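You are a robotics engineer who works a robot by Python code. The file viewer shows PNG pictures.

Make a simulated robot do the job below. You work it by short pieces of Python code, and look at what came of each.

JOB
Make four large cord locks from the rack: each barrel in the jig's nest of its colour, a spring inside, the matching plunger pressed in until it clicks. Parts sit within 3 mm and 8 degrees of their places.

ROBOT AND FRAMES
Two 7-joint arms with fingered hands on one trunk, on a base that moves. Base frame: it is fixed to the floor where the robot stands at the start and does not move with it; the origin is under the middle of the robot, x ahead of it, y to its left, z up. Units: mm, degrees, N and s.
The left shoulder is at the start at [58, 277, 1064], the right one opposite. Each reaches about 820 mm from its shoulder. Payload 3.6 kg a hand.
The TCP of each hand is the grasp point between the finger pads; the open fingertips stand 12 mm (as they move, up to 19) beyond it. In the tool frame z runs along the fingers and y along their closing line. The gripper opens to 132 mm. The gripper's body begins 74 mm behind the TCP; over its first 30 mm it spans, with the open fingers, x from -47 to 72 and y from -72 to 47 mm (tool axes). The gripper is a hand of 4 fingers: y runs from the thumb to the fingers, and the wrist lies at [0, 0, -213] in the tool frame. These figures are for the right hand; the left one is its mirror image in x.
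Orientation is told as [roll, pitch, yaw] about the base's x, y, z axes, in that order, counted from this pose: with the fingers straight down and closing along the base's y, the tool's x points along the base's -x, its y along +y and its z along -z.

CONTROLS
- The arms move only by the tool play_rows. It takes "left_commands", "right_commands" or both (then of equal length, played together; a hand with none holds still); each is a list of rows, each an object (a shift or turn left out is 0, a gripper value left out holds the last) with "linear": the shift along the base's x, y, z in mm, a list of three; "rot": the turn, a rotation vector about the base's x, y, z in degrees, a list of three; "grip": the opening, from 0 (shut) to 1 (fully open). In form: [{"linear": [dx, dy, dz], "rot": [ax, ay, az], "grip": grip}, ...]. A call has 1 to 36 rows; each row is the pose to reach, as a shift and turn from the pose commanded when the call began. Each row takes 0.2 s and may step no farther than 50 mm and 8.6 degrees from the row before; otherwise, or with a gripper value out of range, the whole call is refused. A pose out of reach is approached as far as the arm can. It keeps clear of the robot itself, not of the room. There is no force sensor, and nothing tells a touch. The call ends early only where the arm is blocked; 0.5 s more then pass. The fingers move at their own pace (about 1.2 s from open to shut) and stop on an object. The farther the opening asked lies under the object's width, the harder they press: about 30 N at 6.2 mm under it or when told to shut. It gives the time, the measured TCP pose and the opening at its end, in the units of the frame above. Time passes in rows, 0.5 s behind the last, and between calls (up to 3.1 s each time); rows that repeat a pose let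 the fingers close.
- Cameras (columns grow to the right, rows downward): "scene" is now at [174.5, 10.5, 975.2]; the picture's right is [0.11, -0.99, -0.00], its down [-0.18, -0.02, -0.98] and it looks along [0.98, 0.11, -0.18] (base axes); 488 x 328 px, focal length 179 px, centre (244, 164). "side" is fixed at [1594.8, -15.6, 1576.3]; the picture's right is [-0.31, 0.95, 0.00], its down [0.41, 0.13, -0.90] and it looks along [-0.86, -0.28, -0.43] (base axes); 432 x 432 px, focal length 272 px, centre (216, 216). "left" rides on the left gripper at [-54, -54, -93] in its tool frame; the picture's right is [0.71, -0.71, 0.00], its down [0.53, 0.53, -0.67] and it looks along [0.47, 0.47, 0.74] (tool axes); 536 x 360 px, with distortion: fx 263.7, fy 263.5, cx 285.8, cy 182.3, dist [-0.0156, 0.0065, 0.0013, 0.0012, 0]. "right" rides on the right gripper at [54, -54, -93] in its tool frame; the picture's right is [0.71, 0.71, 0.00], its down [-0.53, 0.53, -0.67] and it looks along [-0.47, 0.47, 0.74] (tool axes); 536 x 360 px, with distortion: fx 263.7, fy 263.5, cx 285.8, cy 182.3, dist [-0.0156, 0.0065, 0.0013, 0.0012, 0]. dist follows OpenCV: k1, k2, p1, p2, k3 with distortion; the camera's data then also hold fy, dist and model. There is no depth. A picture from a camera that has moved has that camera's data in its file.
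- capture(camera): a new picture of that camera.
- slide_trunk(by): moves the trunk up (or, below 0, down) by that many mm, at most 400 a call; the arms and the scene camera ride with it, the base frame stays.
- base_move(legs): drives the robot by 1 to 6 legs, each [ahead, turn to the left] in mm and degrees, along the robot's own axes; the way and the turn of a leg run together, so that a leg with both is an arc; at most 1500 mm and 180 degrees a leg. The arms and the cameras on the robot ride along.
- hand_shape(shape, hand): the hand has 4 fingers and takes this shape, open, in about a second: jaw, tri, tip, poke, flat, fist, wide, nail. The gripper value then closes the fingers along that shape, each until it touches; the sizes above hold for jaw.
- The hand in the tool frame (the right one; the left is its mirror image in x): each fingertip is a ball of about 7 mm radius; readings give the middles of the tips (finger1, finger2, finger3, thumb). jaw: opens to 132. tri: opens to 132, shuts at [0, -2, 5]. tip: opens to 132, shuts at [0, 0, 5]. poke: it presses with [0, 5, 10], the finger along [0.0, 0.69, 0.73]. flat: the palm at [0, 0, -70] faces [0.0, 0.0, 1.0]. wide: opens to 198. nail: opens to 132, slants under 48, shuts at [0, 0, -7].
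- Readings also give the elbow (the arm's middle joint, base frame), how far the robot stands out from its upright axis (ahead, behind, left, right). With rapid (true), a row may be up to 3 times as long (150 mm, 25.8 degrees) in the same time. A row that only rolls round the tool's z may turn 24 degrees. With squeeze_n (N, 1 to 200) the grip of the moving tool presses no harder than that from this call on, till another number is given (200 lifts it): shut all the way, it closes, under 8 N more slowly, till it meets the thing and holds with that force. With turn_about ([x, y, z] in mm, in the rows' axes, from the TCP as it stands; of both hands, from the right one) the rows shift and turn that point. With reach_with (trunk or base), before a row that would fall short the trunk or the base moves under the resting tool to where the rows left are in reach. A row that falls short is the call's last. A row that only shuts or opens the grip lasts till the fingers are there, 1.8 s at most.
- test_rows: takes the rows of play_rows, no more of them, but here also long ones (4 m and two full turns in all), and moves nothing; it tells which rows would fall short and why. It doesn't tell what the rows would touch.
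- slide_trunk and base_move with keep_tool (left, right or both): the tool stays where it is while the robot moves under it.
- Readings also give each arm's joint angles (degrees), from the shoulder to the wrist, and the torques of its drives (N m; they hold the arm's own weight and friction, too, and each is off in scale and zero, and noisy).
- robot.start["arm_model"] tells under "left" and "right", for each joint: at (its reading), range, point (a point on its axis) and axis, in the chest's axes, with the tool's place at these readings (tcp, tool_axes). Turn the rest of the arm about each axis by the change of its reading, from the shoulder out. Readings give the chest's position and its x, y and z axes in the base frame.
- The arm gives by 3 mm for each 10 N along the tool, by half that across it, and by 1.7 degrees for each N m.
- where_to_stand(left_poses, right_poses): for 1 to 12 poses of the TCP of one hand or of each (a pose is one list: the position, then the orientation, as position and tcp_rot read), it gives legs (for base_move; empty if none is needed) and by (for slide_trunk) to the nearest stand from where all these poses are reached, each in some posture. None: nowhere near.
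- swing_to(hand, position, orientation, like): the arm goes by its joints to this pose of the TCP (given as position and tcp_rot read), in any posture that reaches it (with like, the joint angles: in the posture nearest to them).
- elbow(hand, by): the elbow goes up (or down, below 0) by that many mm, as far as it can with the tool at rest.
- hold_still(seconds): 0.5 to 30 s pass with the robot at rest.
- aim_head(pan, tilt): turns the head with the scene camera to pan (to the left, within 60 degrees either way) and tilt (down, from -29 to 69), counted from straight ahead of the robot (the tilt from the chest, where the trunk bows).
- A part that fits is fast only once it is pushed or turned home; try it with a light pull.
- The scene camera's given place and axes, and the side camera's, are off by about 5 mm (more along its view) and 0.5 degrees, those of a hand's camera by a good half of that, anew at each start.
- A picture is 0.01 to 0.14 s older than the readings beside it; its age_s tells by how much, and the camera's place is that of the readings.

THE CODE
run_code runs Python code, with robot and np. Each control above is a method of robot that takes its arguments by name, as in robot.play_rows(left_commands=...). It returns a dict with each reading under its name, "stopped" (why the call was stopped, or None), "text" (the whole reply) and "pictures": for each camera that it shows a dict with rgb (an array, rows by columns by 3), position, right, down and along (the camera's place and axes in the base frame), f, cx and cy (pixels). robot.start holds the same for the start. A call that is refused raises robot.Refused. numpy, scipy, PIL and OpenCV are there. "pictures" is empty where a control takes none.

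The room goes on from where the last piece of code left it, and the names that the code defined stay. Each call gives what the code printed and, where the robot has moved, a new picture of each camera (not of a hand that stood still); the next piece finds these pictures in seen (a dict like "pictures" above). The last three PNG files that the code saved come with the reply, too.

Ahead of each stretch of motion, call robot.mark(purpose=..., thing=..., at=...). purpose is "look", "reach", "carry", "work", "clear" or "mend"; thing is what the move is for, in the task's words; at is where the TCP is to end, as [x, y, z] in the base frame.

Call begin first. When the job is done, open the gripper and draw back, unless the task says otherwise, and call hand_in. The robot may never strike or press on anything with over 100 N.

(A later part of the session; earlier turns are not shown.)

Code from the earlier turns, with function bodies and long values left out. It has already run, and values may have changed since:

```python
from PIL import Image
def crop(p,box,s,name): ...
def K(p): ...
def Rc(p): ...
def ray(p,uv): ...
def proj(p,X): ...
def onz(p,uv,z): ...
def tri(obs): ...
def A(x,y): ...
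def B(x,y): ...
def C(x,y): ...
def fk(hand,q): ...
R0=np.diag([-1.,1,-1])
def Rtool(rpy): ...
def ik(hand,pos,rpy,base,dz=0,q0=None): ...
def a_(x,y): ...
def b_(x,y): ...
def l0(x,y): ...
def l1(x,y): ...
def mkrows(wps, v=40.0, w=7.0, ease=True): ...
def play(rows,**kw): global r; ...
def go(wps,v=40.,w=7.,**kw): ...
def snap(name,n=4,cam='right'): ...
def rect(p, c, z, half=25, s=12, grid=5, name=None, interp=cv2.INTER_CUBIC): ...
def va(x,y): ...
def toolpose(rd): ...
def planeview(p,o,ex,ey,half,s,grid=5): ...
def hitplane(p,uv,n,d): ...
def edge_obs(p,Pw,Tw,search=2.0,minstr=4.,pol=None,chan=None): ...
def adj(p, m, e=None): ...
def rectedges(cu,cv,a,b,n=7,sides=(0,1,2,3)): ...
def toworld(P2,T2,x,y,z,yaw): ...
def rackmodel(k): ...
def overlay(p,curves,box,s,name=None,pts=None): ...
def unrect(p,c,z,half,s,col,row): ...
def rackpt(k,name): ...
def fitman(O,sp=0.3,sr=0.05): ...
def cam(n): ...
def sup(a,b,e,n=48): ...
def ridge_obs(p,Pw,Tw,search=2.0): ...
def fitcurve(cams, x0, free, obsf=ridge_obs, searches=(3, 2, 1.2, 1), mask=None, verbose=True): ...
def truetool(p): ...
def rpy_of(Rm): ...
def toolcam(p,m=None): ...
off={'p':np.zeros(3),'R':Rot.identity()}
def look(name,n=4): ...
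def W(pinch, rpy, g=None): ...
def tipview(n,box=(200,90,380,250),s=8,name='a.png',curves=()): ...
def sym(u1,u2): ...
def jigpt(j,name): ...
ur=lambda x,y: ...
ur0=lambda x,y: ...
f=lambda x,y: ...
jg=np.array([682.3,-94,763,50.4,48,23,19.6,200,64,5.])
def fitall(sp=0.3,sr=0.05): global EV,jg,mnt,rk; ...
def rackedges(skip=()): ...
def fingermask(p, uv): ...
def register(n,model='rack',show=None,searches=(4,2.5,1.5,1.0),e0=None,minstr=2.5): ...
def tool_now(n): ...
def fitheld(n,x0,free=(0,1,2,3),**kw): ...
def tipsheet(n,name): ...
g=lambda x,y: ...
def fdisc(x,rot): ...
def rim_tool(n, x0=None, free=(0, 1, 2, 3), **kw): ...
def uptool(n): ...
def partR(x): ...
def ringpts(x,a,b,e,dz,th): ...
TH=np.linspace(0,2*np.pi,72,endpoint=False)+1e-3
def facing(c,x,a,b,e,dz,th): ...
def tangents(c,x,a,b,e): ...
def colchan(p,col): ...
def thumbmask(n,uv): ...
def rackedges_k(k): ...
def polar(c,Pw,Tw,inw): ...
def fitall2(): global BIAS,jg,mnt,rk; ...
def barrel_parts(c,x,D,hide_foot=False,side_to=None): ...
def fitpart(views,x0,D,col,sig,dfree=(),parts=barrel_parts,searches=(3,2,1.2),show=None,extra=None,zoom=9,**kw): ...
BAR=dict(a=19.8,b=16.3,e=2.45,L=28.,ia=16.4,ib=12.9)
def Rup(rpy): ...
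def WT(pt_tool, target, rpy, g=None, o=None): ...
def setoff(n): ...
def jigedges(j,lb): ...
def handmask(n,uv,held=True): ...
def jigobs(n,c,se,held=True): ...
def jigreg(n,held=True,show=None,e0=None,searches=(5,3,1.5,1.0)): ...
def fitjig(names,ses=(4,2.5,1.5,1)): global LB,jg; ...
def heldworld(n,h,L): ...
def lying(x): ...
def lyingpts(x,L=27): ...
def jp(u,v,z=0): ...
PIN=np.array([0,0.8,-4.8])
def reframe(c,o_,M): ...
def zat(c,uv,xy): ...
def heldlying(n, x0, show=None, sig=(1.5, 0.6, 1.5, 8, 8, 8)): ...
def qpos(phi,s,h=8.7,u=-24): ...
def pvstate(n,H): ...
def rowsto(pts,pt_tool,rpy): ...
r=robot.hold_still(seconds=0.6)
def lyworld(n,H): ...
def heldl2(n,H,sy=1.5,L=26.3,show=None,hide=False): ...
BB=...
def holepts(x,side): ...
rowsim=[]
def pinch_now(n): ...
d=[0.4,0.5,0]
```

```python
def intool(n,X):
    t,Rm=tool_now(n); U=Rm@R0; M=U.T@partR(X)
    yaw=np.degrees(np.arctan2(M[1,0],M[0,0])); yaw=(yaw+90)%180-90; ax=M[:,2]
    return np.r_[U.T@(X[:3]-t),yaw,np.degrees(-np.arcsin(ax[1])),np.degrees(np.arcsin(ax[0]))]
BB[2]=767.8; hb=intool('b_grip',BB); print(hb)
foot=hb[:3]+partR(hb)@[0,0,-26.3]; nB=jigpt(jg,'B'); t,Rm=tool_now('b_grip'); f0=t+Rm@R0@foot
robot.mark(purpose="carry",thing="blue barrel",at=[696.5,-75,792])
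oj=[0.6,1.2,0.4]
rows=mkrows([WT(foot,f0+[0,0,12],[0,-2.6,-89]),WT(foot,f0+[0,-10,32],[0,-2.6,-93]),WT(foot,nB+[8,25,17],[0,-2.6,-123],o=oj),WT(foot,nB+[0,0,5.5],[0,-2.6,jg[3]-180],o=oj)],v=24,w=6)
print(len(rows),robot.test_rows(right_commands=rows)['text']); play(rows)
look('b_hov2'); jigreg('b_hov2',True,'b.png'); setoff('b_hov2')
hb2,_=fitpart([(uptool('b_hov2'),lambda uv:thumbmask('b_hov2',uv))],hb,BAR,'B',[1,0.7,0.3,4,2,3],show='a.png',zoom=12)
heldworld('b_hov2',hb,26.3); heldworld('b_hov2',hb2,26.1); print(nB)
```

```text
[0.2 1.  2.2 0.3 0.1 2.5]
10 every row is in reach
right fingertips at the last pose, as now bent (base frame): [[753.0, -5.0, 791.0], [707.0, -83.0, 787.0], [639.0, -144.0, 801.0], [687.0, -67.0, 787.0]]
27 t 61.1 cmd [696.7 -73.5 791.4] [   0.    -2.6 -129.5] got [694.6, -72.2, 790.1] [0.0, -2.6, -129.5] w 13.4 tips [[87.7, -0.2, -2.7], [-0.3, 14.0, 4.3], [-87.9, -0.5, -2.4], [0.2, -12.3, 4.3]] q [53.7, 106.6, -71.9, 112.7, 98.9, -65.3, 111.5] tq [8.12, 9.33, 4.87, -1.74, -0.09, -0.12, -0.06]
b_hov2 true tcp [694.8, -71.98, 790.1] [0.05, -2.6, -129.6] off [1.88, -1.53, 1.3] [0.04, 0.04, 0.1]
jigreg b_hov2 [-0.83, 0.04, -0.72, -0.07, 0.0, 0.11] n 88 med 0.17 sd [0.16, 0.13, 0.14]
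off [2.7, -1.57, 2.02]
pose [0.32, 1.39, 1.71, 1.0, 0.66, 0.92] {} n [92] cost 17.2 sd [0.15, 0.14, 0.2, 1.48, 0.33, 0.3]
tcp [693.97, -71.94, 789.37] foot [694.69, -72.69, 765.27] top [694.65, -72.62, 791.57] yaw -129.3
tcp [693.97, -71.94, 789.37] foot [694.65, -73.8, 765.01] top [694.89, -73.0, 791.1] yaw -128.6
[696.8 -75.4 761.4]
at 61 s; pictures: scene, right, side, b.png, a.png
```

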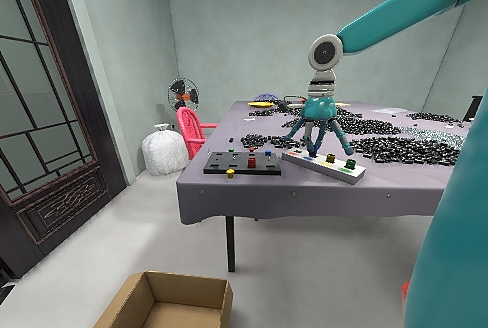

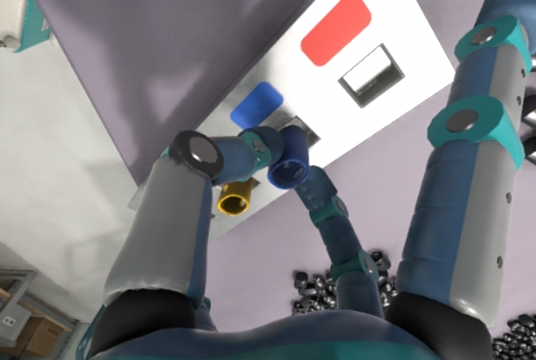

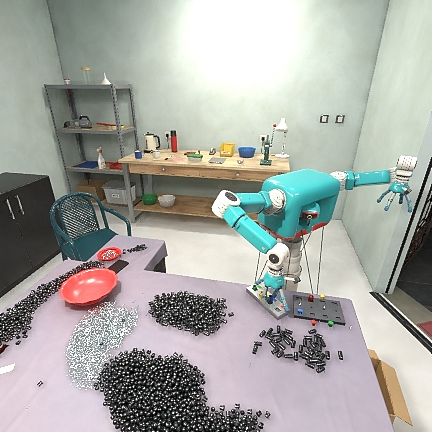

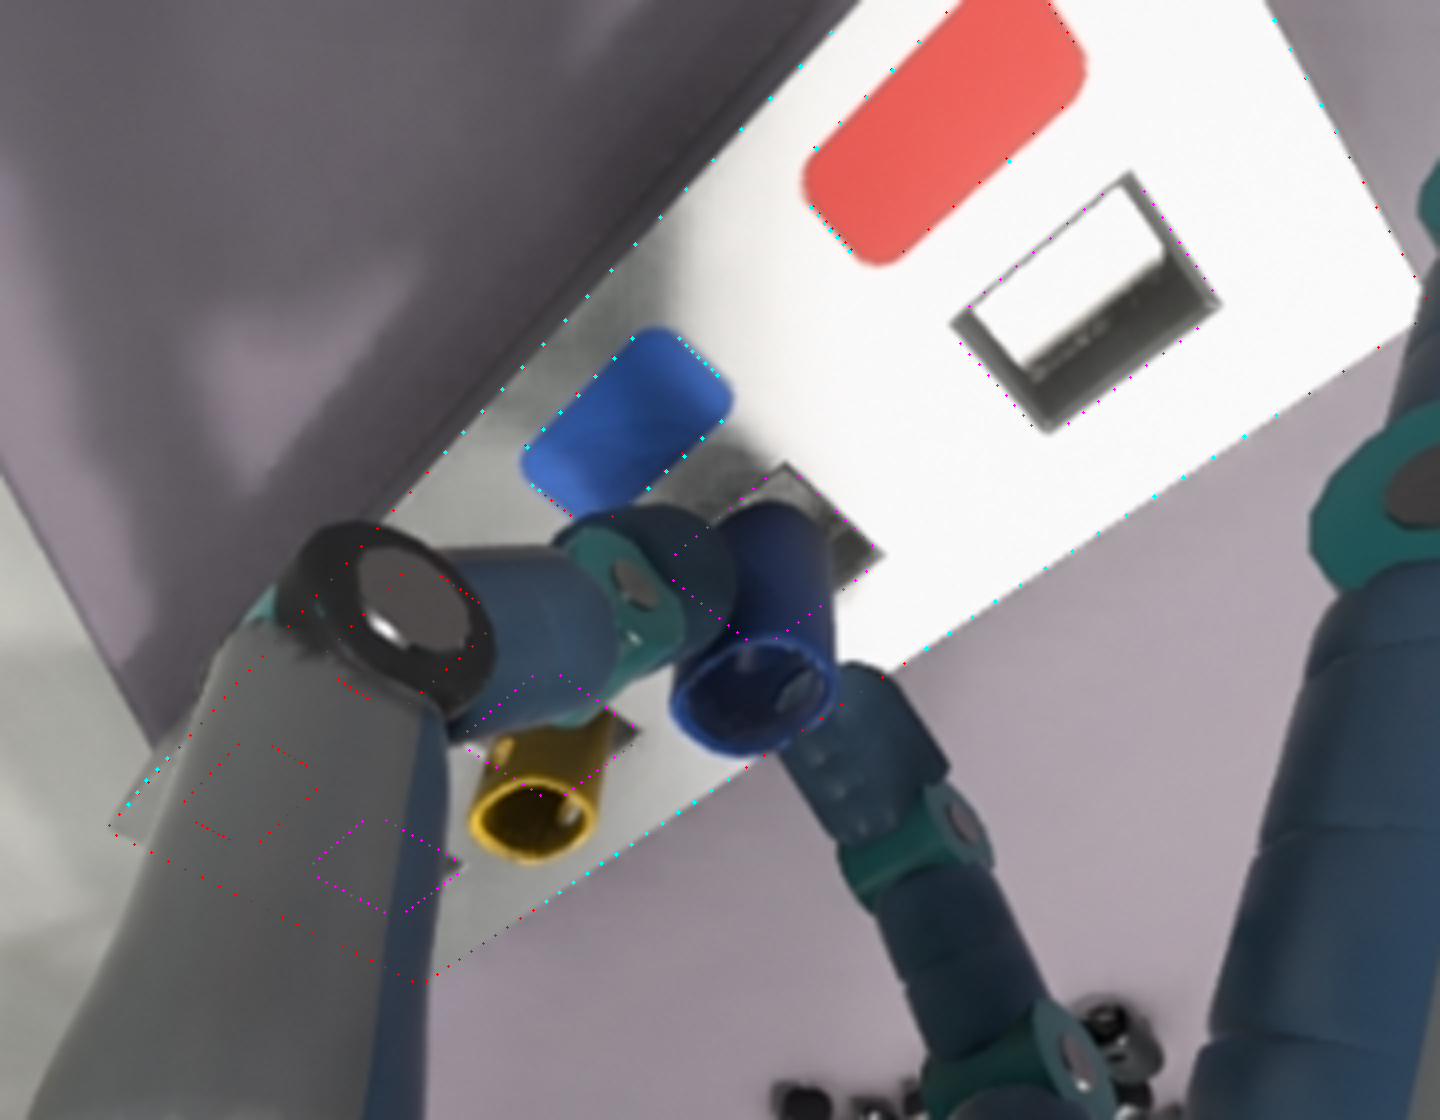

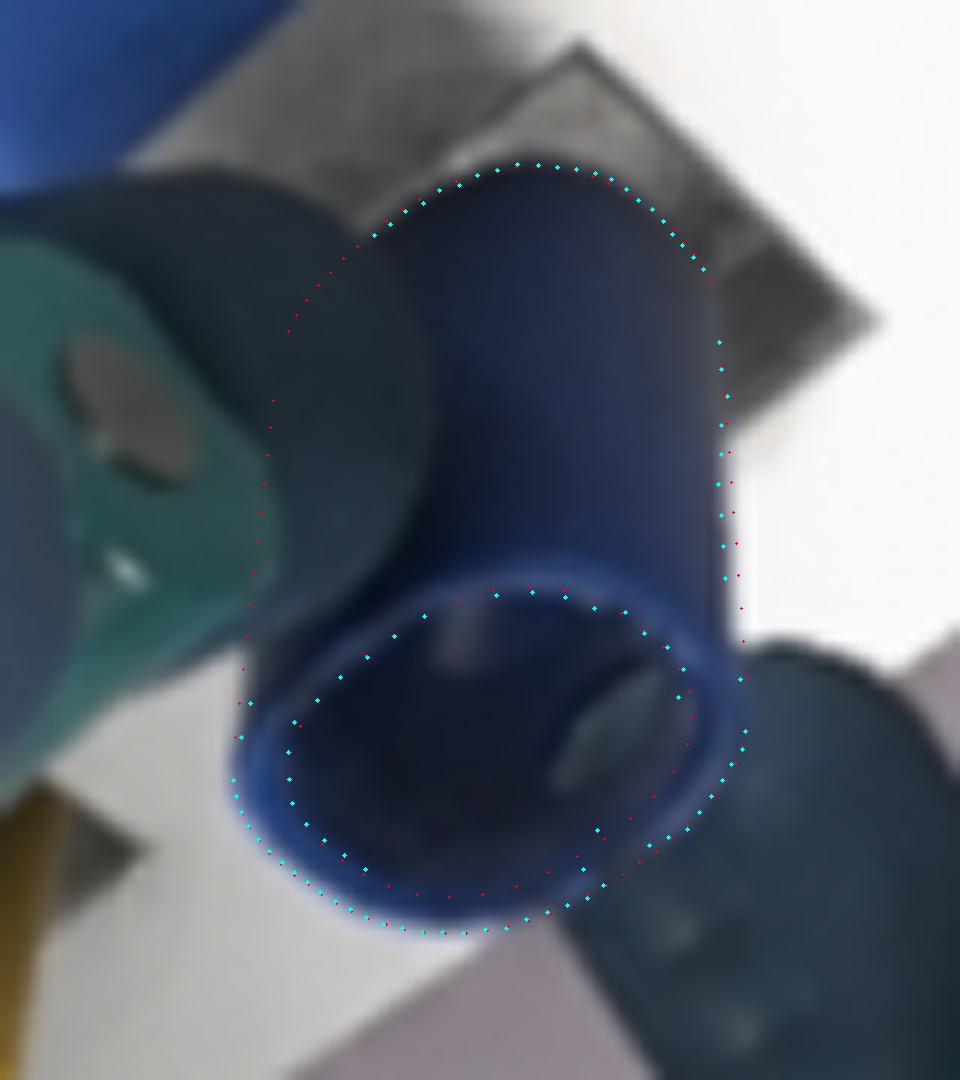

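```python
look('b_hov3'); jigreg('b_hov3',True); setoff('b_hov3')
hbm=hb2*0.65+hb*0.35; foot=hbm[:3]+partR(hbm)@[0,0,-26.2]; heldworld('b_hov3',hbm,26.2)
robot.mark(purpose="carry",thing="blue barrel",at=[696.2,-74.5,787])
rp=[0,-2.2,jg[3]-180]
play(rowsto([nB+[-0.8,0.8,3.5],nB+[0,0,2.3]],foot,rp))
look('b_hov4'); jigreg('b_hov4',True); setoff('b_hov4'); heldworld('b_hov4',hbm,26.2); print(nB)
```

```text
b_hov3 true tcp [694.8, -71.98, 790.1] [0.05, -2.6, -129.6] off [1.88, -1.53, 1.3] [0.04, 0.04, 0.1]
jigreg b_hov3 [-0.82, 0.05, -0.74, -0.07, -0.0, 0.11] n 88 med 0.15 sd [0.16, 0.13, 0.14]
off [2.69, -1.58, 2.03]
tcp [693.98, -71.93, 789.36] foot [694.67, -73.41, 765.05] top [694.81, -72.86, 791.25] yaw -128.8
28 t 61.8 cmd [698.7 -75.7 790. ] [   0.    -2.2 -129.5] got [699.2, -76.3, 791.1] [0.0, -2.6, -129.5] w 13.4 tips [[87.7, -0.2, -2.7], [-0.3, 14.0, 4.3], [-87.9, -0.5, -2.4], [0.2, -12.3, 4.3]] q [53.5, 106.8, -72.0, 112.0, 99.3, -65.0, 110.4] tq [7.94, 8.93, 4.57, -1.76, -0.1, 0.0, -0.07]
b_hov4 true tcp [698.95, -75.52, 789.43] [-0.0, -2.69, -129.46] off [-0.26, -0.17, 0.6] [0.37, -0.31, -0.03]
jigreg b_hov4 [-1.27, 0.12, -0.52, -0.04, -0.03, 0.04] n 102 med 0.21 sd [0.16, 0.13, 0.13]
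off [1.01, -0.29, 1.12]
tcp [697.67, -75.4, 788.91] foot [698.33, -76.88, 764.61] top [698.51, -76.33, 790.8] yaw -128.7
[696.8 -75.4 761.4]
at 62 s; pictures: scene, right, side
```

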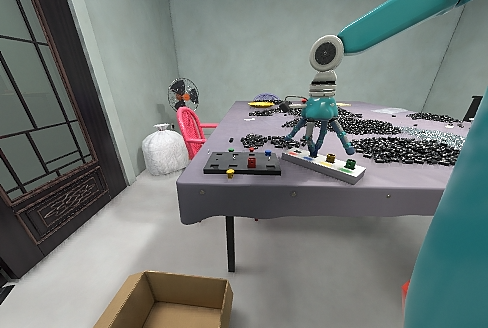

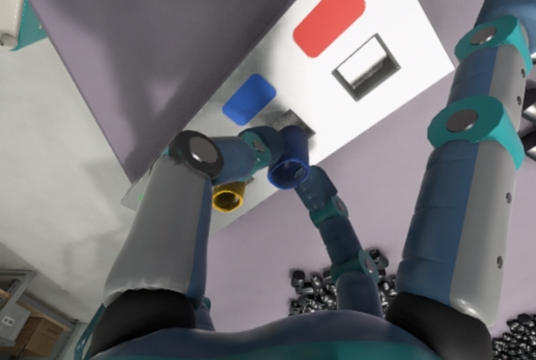

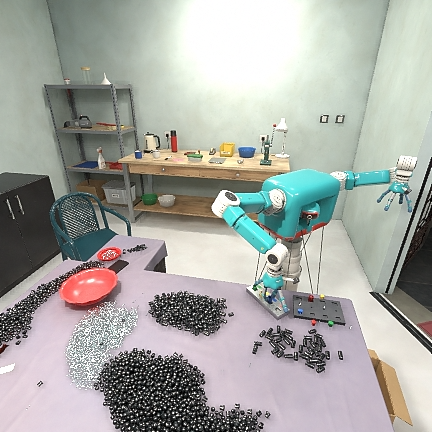

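```python
off['p']=np.array([0.95,0.0,0.8])
robot.mark(purpose="carry",thing="blue barrel",at=[696.2,-74,778])
play(rowsto([nB+[0,0,z] for z in (2.6,1.2,-1,-4,-7.5)],foot,rp))
look('b_in'); jigreg('b_in',True); setoff('b_in')
hb3,_=fitpart([(uptool('b_in'),lambda uv:thumbmask('b_in',uv))],hb2,BAR,'B',[1,0.7,0.6,4,2,3],show='a.png',zoom=12,hide_foot=True,side_to=14); heldworld('b_in',hb3,26.2);
```

```text
29 t 63.1 cmd [696.9 -74.1 779. ] [   0.    -2.2 -129.5] got [697.2, -74.5, 779.2] [0.0, -2.6, -129.4] w 13.4 tips [[87.7, -0.2, -2.7], [-0.3, 14.0, 4.3], [-87.9, -0.5, -2.4], [0.2, -12.3, 4.3]] q [52.6, 105.6, -72.5, 111.9, 98.0, -63.8, 111.4] tq [8.11, 9.0, 4.77, -1.12, -0.02, -0.06, -0.02]
b_in true tcp [696.76, -73.51, 777.93] [0.06, -2.63, -129.47] off [0.18, -0.61, 1.07] [0.37, -0.23, -0.02]
jigreg b_in [-1.01, 0.1, -0.45, -0.07, -0.01, 0.12] n 92 med 0.23 sd [0.14, 0.12, 0.14]
off [1.19, -0.71, 1.52]
pose [0.76, 1.66, 1.12, 1.36, -0.51, 1.42] {} n [81] cost 16.8 sd [0.25, 0.26, 0.43, 1.96, 0.76, 0.63]
tcp [695.76, -73.41, 777.48] foot [696.08, -75.3, 752.44] top [696.59, -75.01, 778.64] yaw -128.1
at 63 s; pictures: scene, right, side, a.png
```

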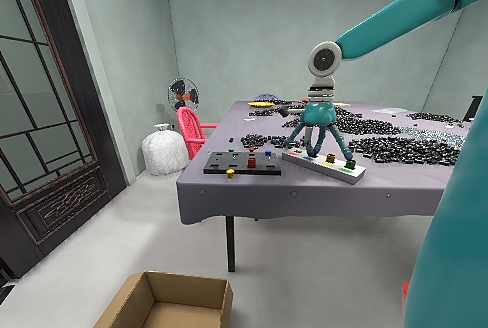

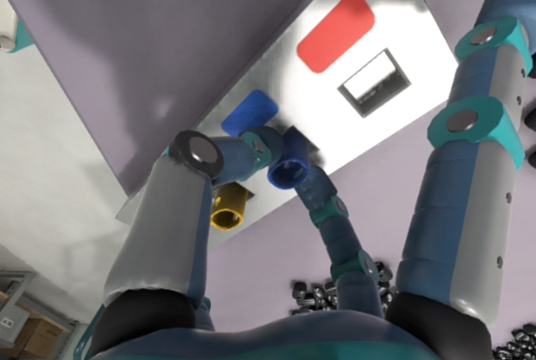

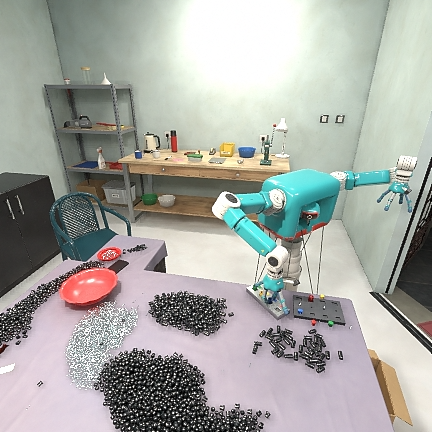

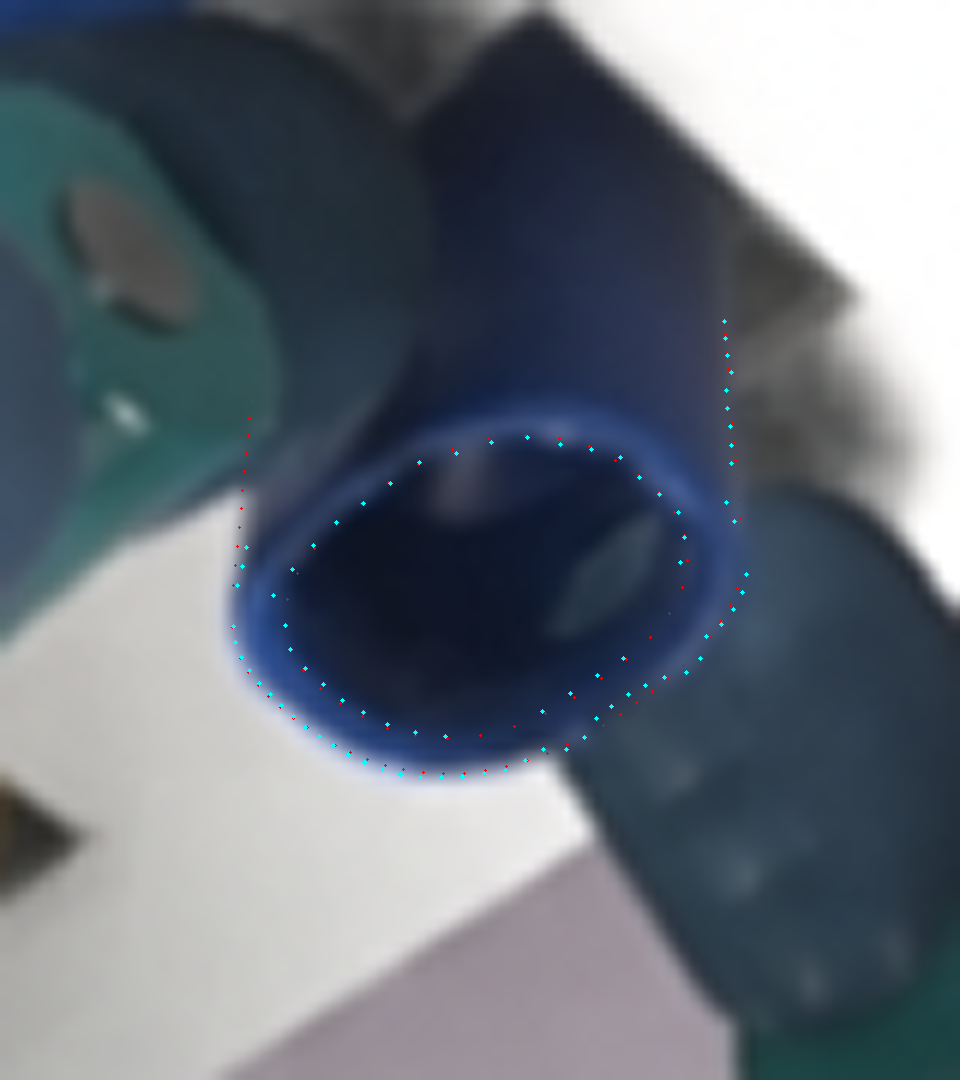

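```python
robot.mark(purpose="clear",thing="blue barrel",at=[696,-73.5,777])
play([{'linear':[0.2,-0.2,-0.5],'grip':23/132},{'linear':[0.2,-0.2,-0.5],'grip':23/132}])
RB,_=fitpart([(cam('v1'),None),(cam('g_pre2'),None),(cam('g_l3'),None)],[622.7,87.6,775.5,96,0,0],BAR,'R',[2,2,1,10,.3,.3],hide_foot=True,side_to=14)
pin=pinch_now('b_in')
robot.mark(purpose="reach",thing="red barrel",at=[622.7,87.6,774])
orack=[0.3,-0.2,0.3]; ry=RB[3]-180
rows=mkrows([WT(PIN,pin+[0,0,16],rp),WT(PIN,pin+[-10,22,30],[0,-3,-122]),WT(PIN,RB[:3]+[5,-20,28],[0,-6,ry-3],o=orack),WT(PIN,RB[:3]+[0,0,10],[0,-6,ry],o=orack),WT(PIN,RB[:3]+[0,0,-6.3],[0,-6,ry],o=orack)],v=26,w=8)
print(len(rows)); play(rows)
look('r_pre'); register('r_pre'); setoff('r_pre'); print('pinch',pinch_now('r_pre'))
tipview('r_pre',curves=[(ringpts(RB,17.9,14.5,2.4,0,TH)[0],(255,255,0)),(holepts(RB,1),(255,255,0)),(holepts(RB,-1),(255,255,0))])
```

```text
30 t 64.3 cmd [697.1 -74.3 778.5] [   0.    -2.2 -129.5] got [697.1, -74.4, 779.2] [-0.1, -2.7, -129.2] w 20.2 tips [[89.3, 0.1, -3.5], [0.4, 18.0, 5.8], [-87.9, -0.5, -2.4], [0.6, -17.6, 5.0]] q [52.6, 105.6, -72.5, 111.9, 98.0, -63.8, 111.4] tq [8.08, 9.73, 4.81, -1.43, -0.06, -0.05, -0.02]
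pose [622.62, 87.65, 775.55, 96.31, -0.02, 0.23] {} n [94, 83, 87] cost 51.6 sd [0.04, 0.03, 0.07, 0.99, 0.23, 0.26]
11
31 t 67.0 cmd [622.1  87.9 774.3] [  0.   -6.  -83.7] got [622.4, 89.4, 775.7] [0.1, -6.0, -83.9] w 22.4 tips [[96.8, 0.3, -8.7], [0.4, 18.0, 5.8], [-93.6, 0.0, -7.8], [0.2, -17.7, 5.7]] q [67.1, 76.7, -72.4, 109.7, 87.1, -81.9, 95.0] tq [14.05, 7.25, 5.29, -0.17, -0.08, -0.03, -0.06]
r_pre true tcp [621.44, 89.35, 772.97] [0.04, -6.07, -83.77] off [0.63, -1.49, 1.35] [0.06, 0.05, 0.07]
reg r_pre [0.13, -0.04, 0.96, -0.02, 0.04, -0.14] n 89 med 0.2 sd [0.11, 0.15, 0.19]
off [0.49, -1.45, 0.39]
pinch [622.4  88.9 769.2]
at 67 s; pictures: scene, right, side, a.png
```

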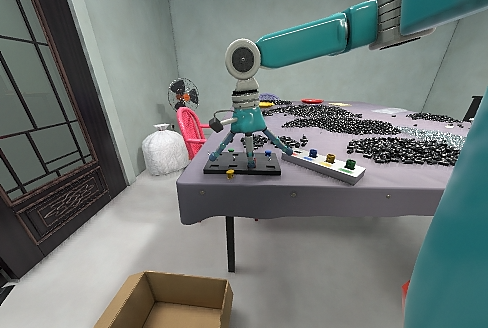

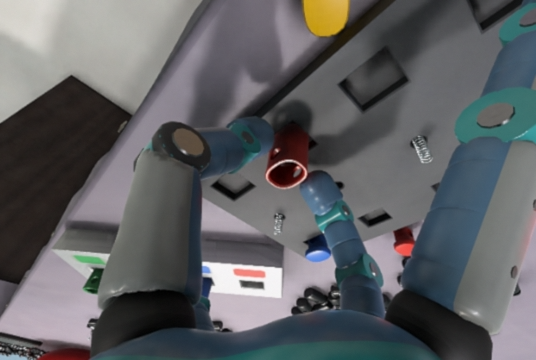

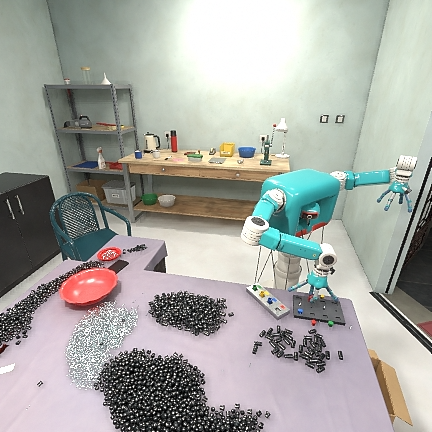

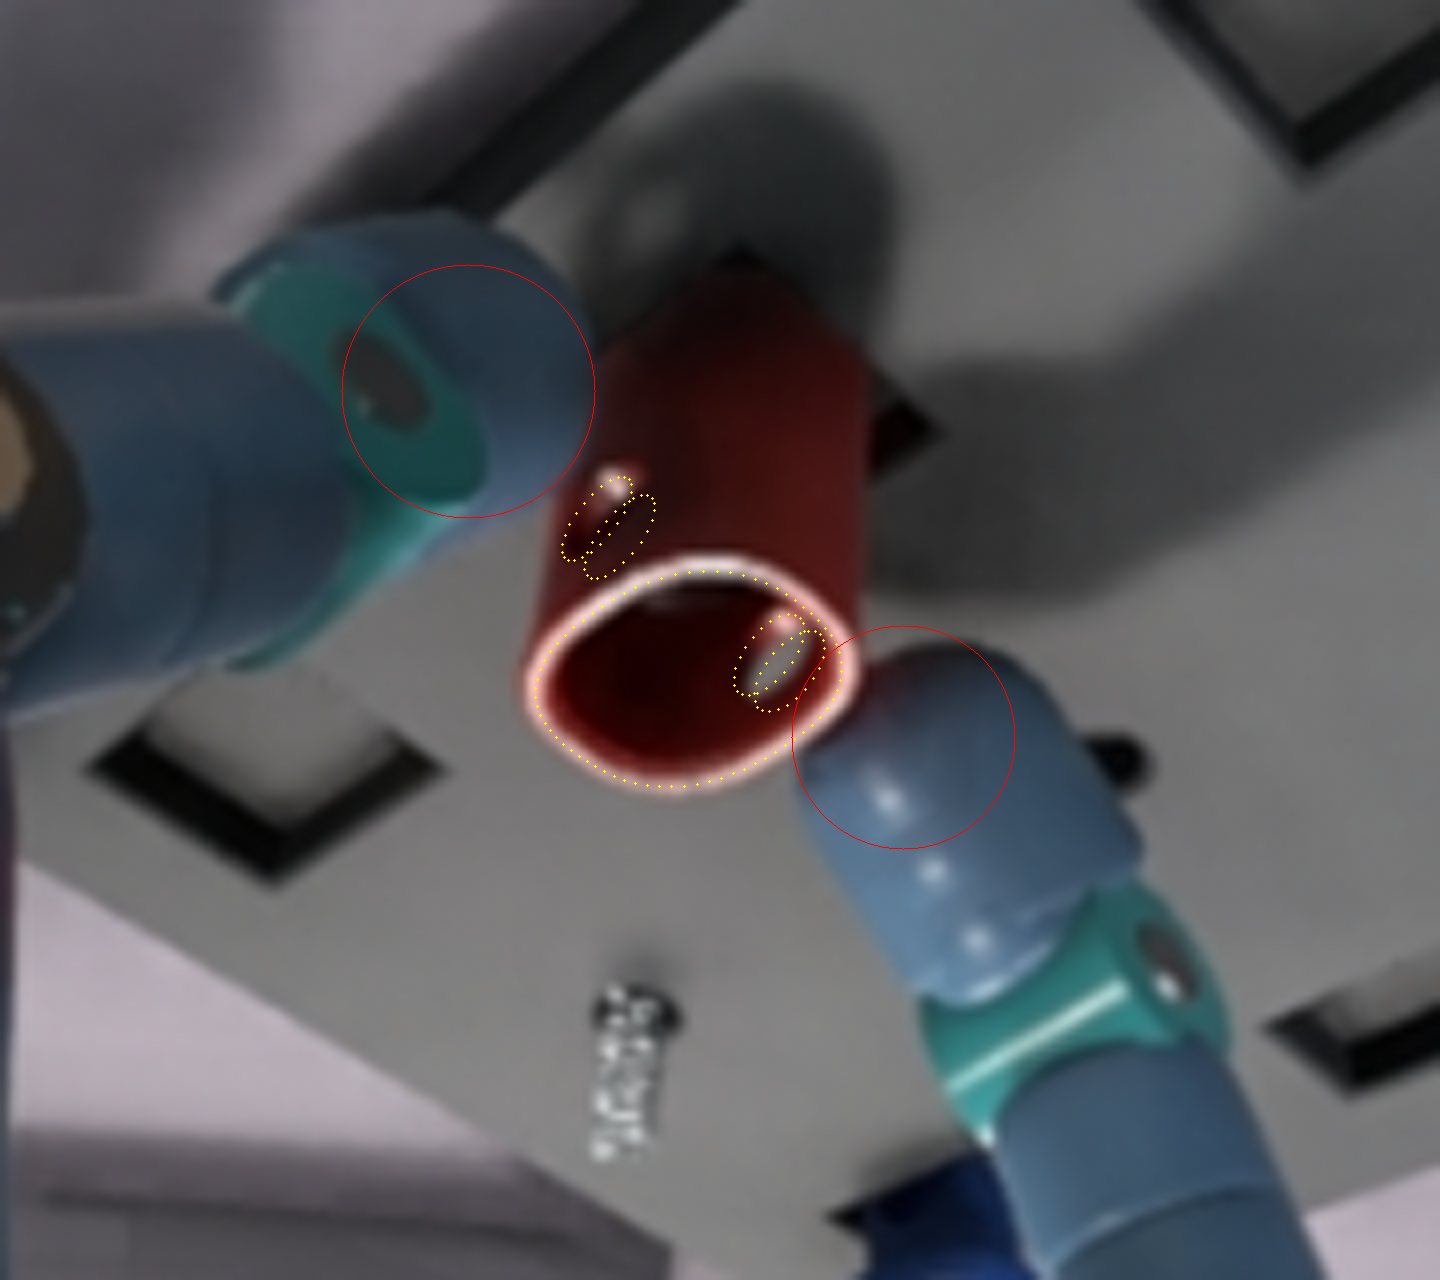

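```python
robot.mark(purpose="reach",thing="red barrel",at=[621.8,88.3,774])
d=[0.2,-0.7,0]
play([{'linear':d},{'linear':d,'grip':0.0}],squeeze_n=3)
look('r_grip'); register('r_grip'); setoff('r_grip')
T=r['right_fingertips']; gap=T[1][1]-T[3][1]; print('gap',gap)
hr=intool('r_grip',RB); print(hr)
hr2,_=fitpart([(uptool('r_grip'),lambda uv:thumbmask('r_grip',uv))],hr,BAR,'R',[1,0.7,0.3,4,2,3],show='a.png',zoom=12,hide_foot=True,side_to=16)
if 24.5<gap<28.5:
    foot=hr[:3]+partR(hr)@[0,0,-26.2]; nR=jigpt(jg,'R'); t,Rm=tool_now('r_grip'); f0=t+Rm@R0@foot
    robot.mark(purpose="carry",thing="red barrel",at=[727,-38,792])
    oj=[1.0,0.2,0.8]; rp=[0,-6,jg[3]-180]
    rows=mkrows([WT(foot,f0+[0,0,10],[0,-6,ry]),WT(foot,f0+[3,-8,28],[0,-6,ry-3]),WT(foot,f0+[38,-55,34],[0,-6,-105]),WT(foot,nR+[-12,14,16],[0,-6,-126],o=oj),WT(foot,nR+[0,0,4.5],rp,o=oj)],v=24,w=6)
    print(len(rows)); play(rows+[rows[-1]])
    look('r_hov'); jigreg('r_hov',True,'b.png'); setoff('r_hov')
    hr2,_=fitpart([(uptool('r_hov'),lambda uv:thumbmask('r_hov',uv))],hr,BAR,'R',[1,0.7,0.3,4,2,3],show='c.png',zoom=12)
    heldworld('r_hov',hr,26.2); heldworld('r_hov',hr2,26.1); print(nR)
```

```text
32 t 68.0 cmd [622.3  87.2 774.3] [  0.   -6.  -83.7] got [622.4, 87.5, 775.1] [0.2, -6.1, -83.9] w 13.2 tips [[93.8, -0.2, -8.0], [0.0, 13.4, 5.0], [-93.3, 0.1, -6.1], [0.0, -13.1, 4.6]] q [67.0, 77.0, -72.4, 110.0, 87.1, -81.8, 95.1] tq [14.29, 6.32, 5.38, -0.25, -0.06, -0.1, -0.04]
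r_grip true tcp [623.18, 87.3, 774.59] [0.07, -6.16, -83.79] off [-0.91, -0.14, -0.27] [0.15, 0.08, 0.09]
reg r_grip [-1.52, 0.63, -0.82, 0.01, 0.0, -0.14] n 84 med 0.17 sd [0.11, 0.15, 0.2]
off [0.61, -0.76, 0.55]
gap 26.5
[ 0.6  0.9  1.7  0.1 -0.3  6.2]
pose [0.26, 0.6, 1.73, -0.65, -0.1, 5.82] {} n [63] cost 11.4 sd [0.17, 0.17, 0.27, 2.02, 0.6, 0.57]
11
33 t 70.6 cmd [727.9 -37.5 791.1] [   0.    -6.  -129.5] got [728.1, -39.1, 791.1] [-0.1, -6.2, -129.3] w 11.0 tips [[86.9, -0.7, -2.5], [-0.3, 13.0, 6.0], [-86.4, -0.1, -1.5], [0.0, -13.1, 4.6]] q [57.4, 96.5, -70.2, 99.3, 99.8, -75.1, 108.2] tq [11.11, 9.58, 5.35, -1.6, -0.09, -0.19, -0.05]
r_hov true tcp [728.56, -39.87, 790.45] [-0.07, -6.23, -129.4] off [-0.67, 2.41, 0.67] [0.14, -0.21, -0.09]
jigreg r_hov [-1.27, 0.92, -1.1, -0.04, -0.04, 0.01] n 109 med 0.16 sd [0.13, 0.11, 0.2]
off [0.59, 1.49, 1.77]
pose [0.1, 1.02, 1.36, 2.22, 1.04, 4.82] {} n [100] cost 22.7 sd [0.14, 0.14, 0.2, 1.47, 0.31, 0.31]
tcp [727.3, -38.95, 789.34] foot [727.63, -39.75, 764.91] top [727.78, -39.83, 791.11] yaw -129.3
tcp [727.3, -38.95, 789.34] foot [728.04, -40.34, 764.61] top [728.11, -39.56, 790.7] yaw -127.2
[727.3 -38.4 761.4]
at 71 s; pictures: scene, right, side, a.png, b.png, c.png
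```

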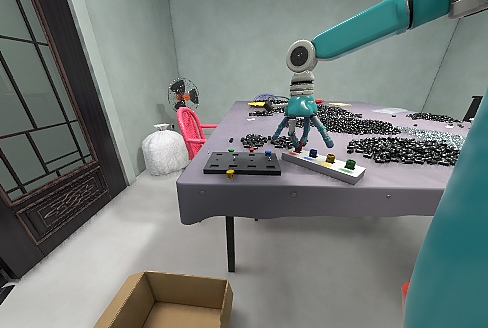

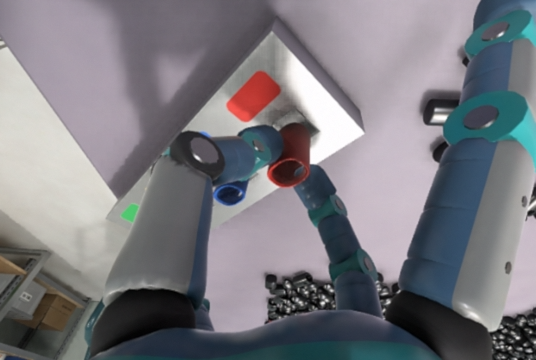

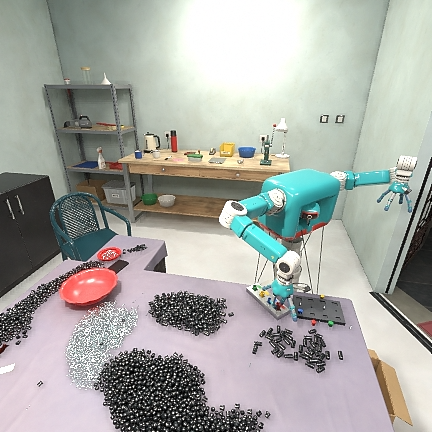

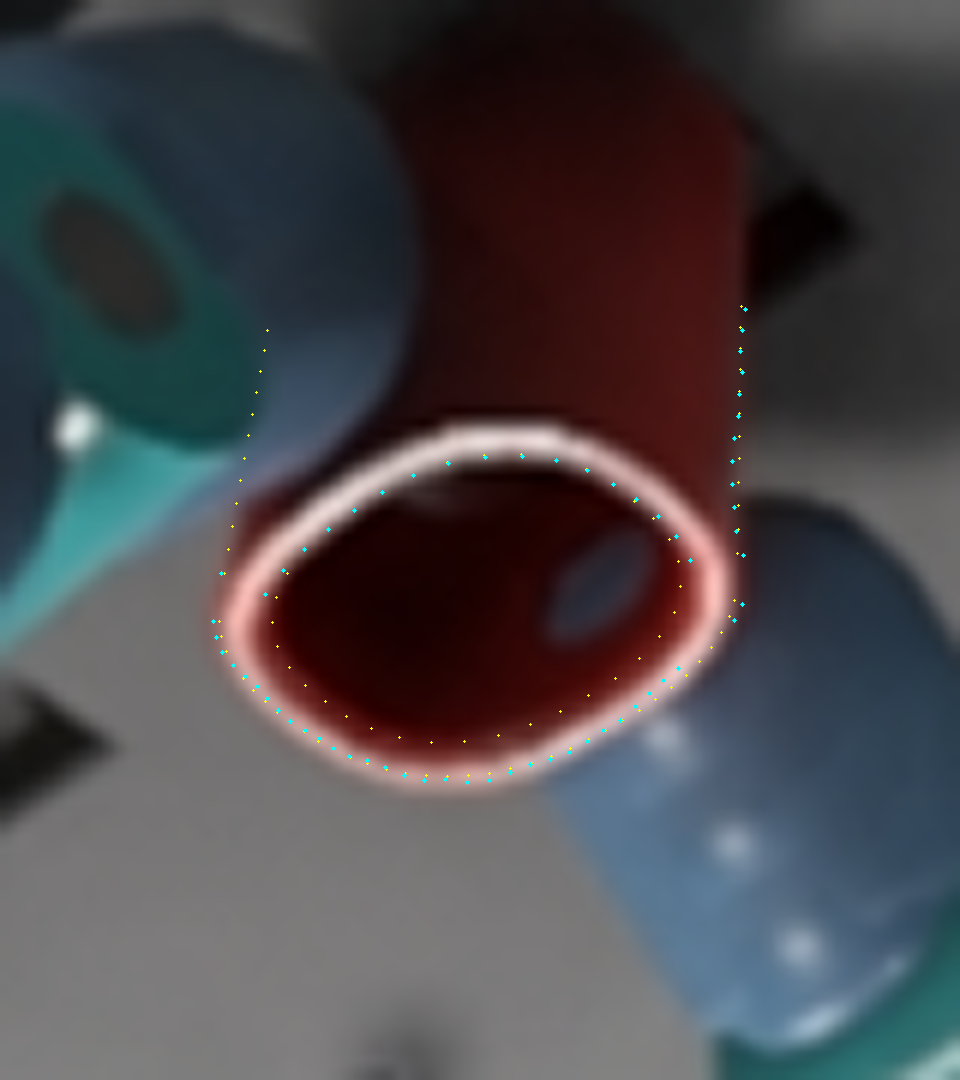

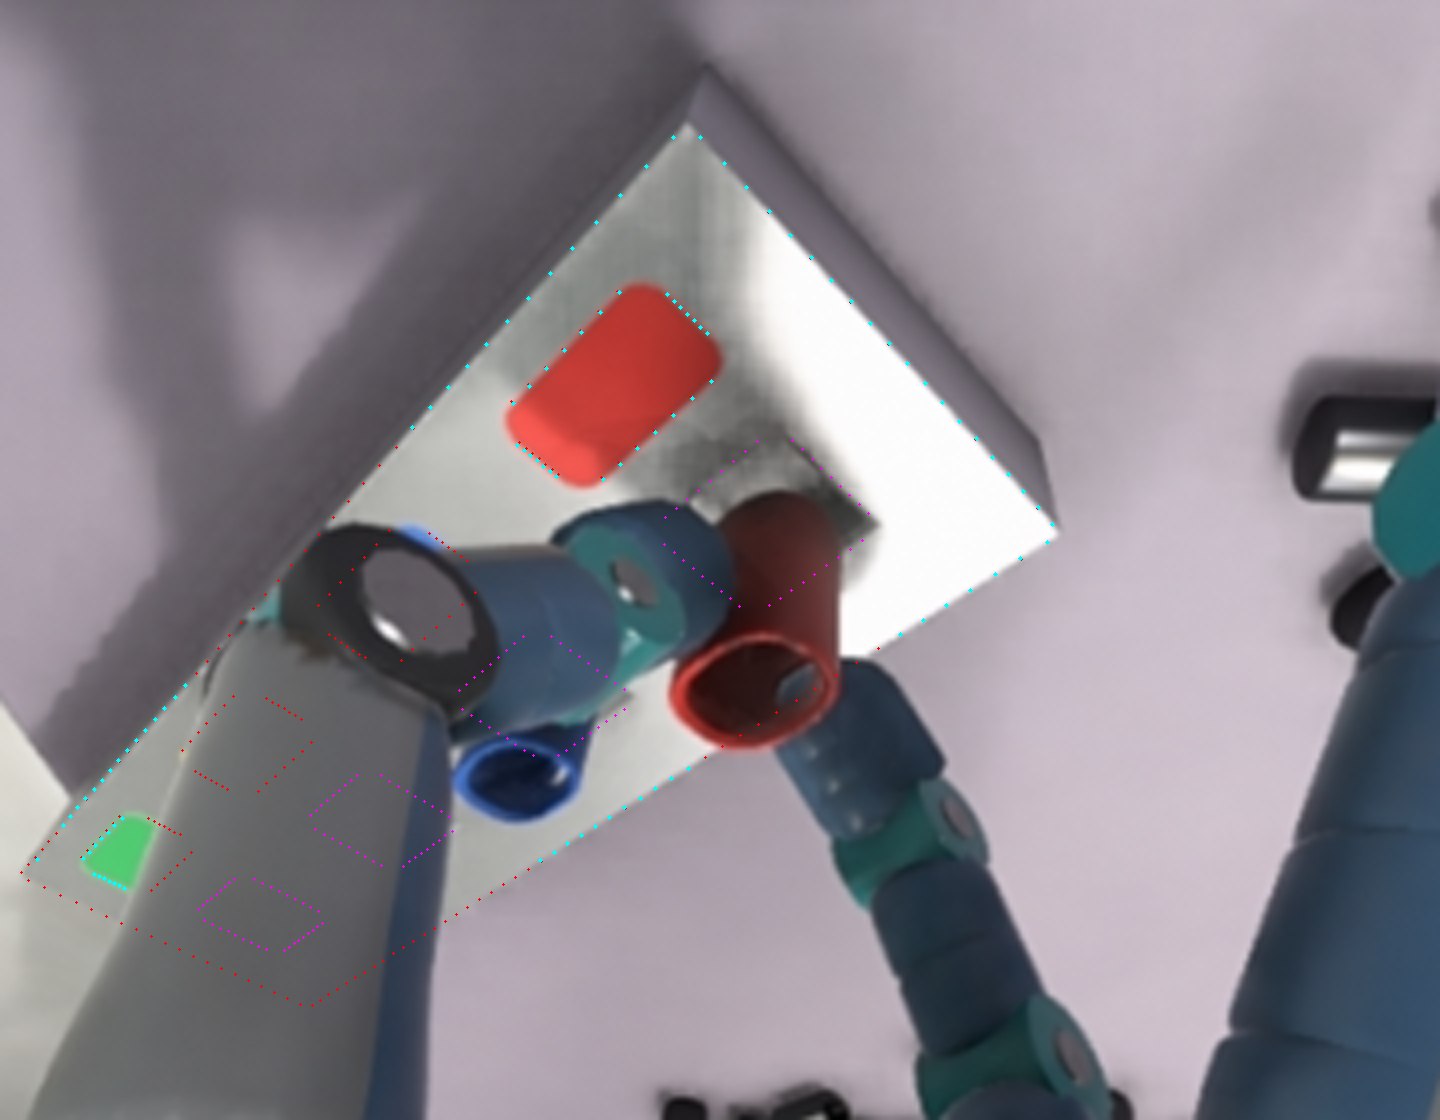

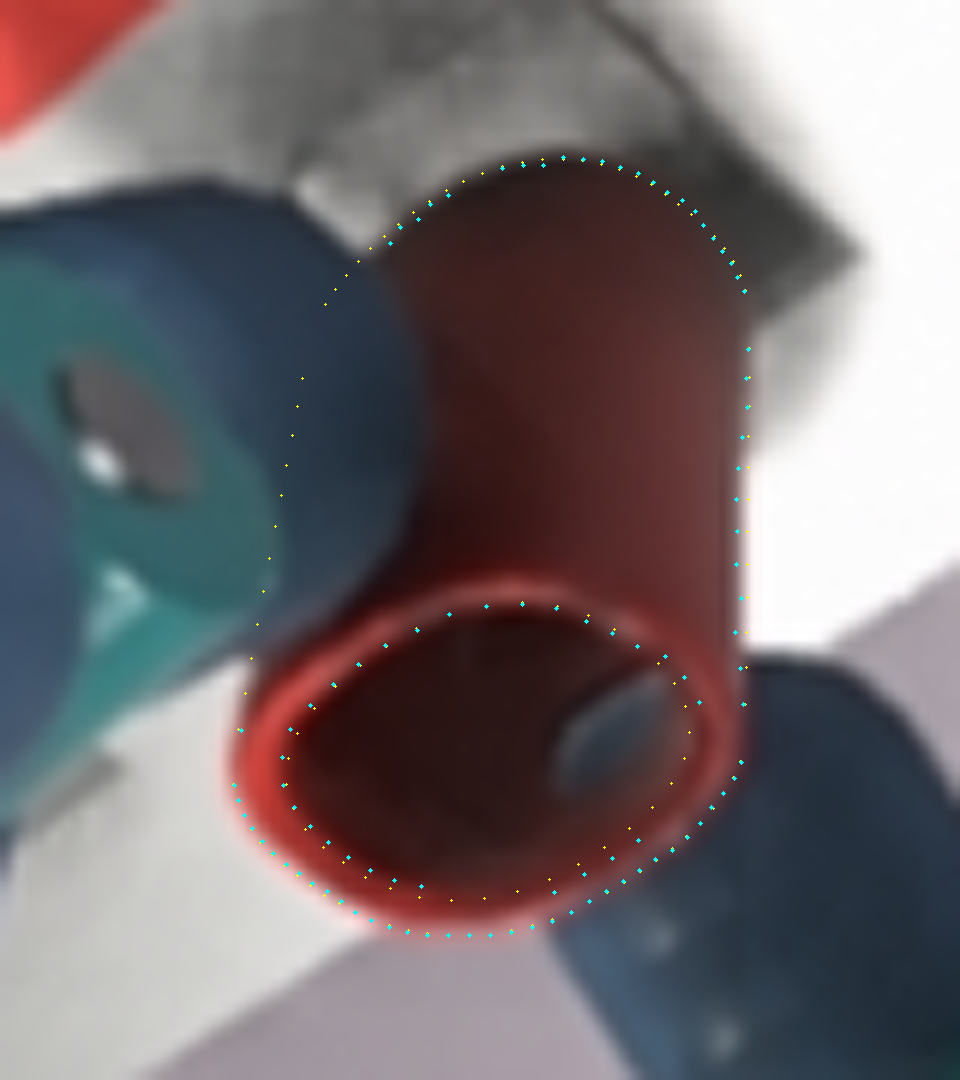

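```python
hrm=0.5*(hr+hr2); foot=hrm[:3]+partR(hrm)@[0,0,-26.2]
off['p']=np.array([0.8,0.9,1.2]); rp=[0,-5.7,jg[3]-180.5]
robot.mark(purpose="carry",thing="red barrel",at=[726.8,-37.5,777])
play(rowsto([nR+[0,0,z] for z in (2.6,1.2,-1,-4,-7,-9)],foot,rp))
look('r_in'); jigreg('r_in',True); setoff('r_in')
hr3,_=fitpart([(uptool('r_in'),lambda uv:thumbmask('r_in',uv))],hr2,BAR,'R',[1,0.7,0.6,4,2,3],show='a.png',zoom=12,hide_foot=True,side_to=14); ft,top=heldworld('r_in',hr3,26.2)
if top[2]<780.5 and np.linalg.norm(top[:2]-nR[:2])<1.5:
    robot.mark(purpose="clear",thing="red barrel",at=[726.8,-37.5,777])
    play([{'grip':23/132}])
    look('r_rel'); jigreg('r_rel',True); setoff('r_rel')
    RN,_=fitpart([(cam('r_rel'),lambda uv:thumbmask('r_rel',uv))],np.r_[nR[:2],778,50.5,0,0],BAR,'R',[.4,.4,2,5,1,1],hide_foot=True,side_to=12,show='b.png',zoom=12)
```

```text
34 t 72.1 cmd [727.4 -36.6 778.2] [   0.    -5.7 -130. ] got [727.4, -36.6, 778.4] [0.0, -5.7, -130.0] w 10.9 tips [[86.9, -0.7, -2.5], [-0.3, 13.0, 6.0], [-86.4, -0.1, -1.5], [-0.4, -10.8, 4.9]] q [56.4, 95.5, -70.6, 99.5, 98.7, -73.1, 109.6] tq [11.43, 8.02, 5.24, -0.44, 0.29, 0.14, 0.01]
r_in true tcp [727.59, -36.14, 778.85] [0.08, -5.56, -129.97] off [-0.18, -0.41, -0.62] [-0.05, 0.15, -0.04]
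jigreg r_in [-1.51, 0.03, -1.59, -0.06, 0.02, 0.05] n 97 med 0.14 sd [0.12, 0.1, 0.19]
off [1.33, -0.44, 0.97]
pose [-0.12, 1.28, 1.51, 3.56, 2.37, 1.94] {} n [69] cost 8.0 sd [0.25, 0.27, 0.43, 1.92, 0.86, 0.64]
tcp [726.08, -36.11, 777.25] foot [727.03, -38.72, 752.63] top [727.23, -36.73, 778.75] yaw -126.4
at 72 s; pictures: scene, right, side, a.png
```

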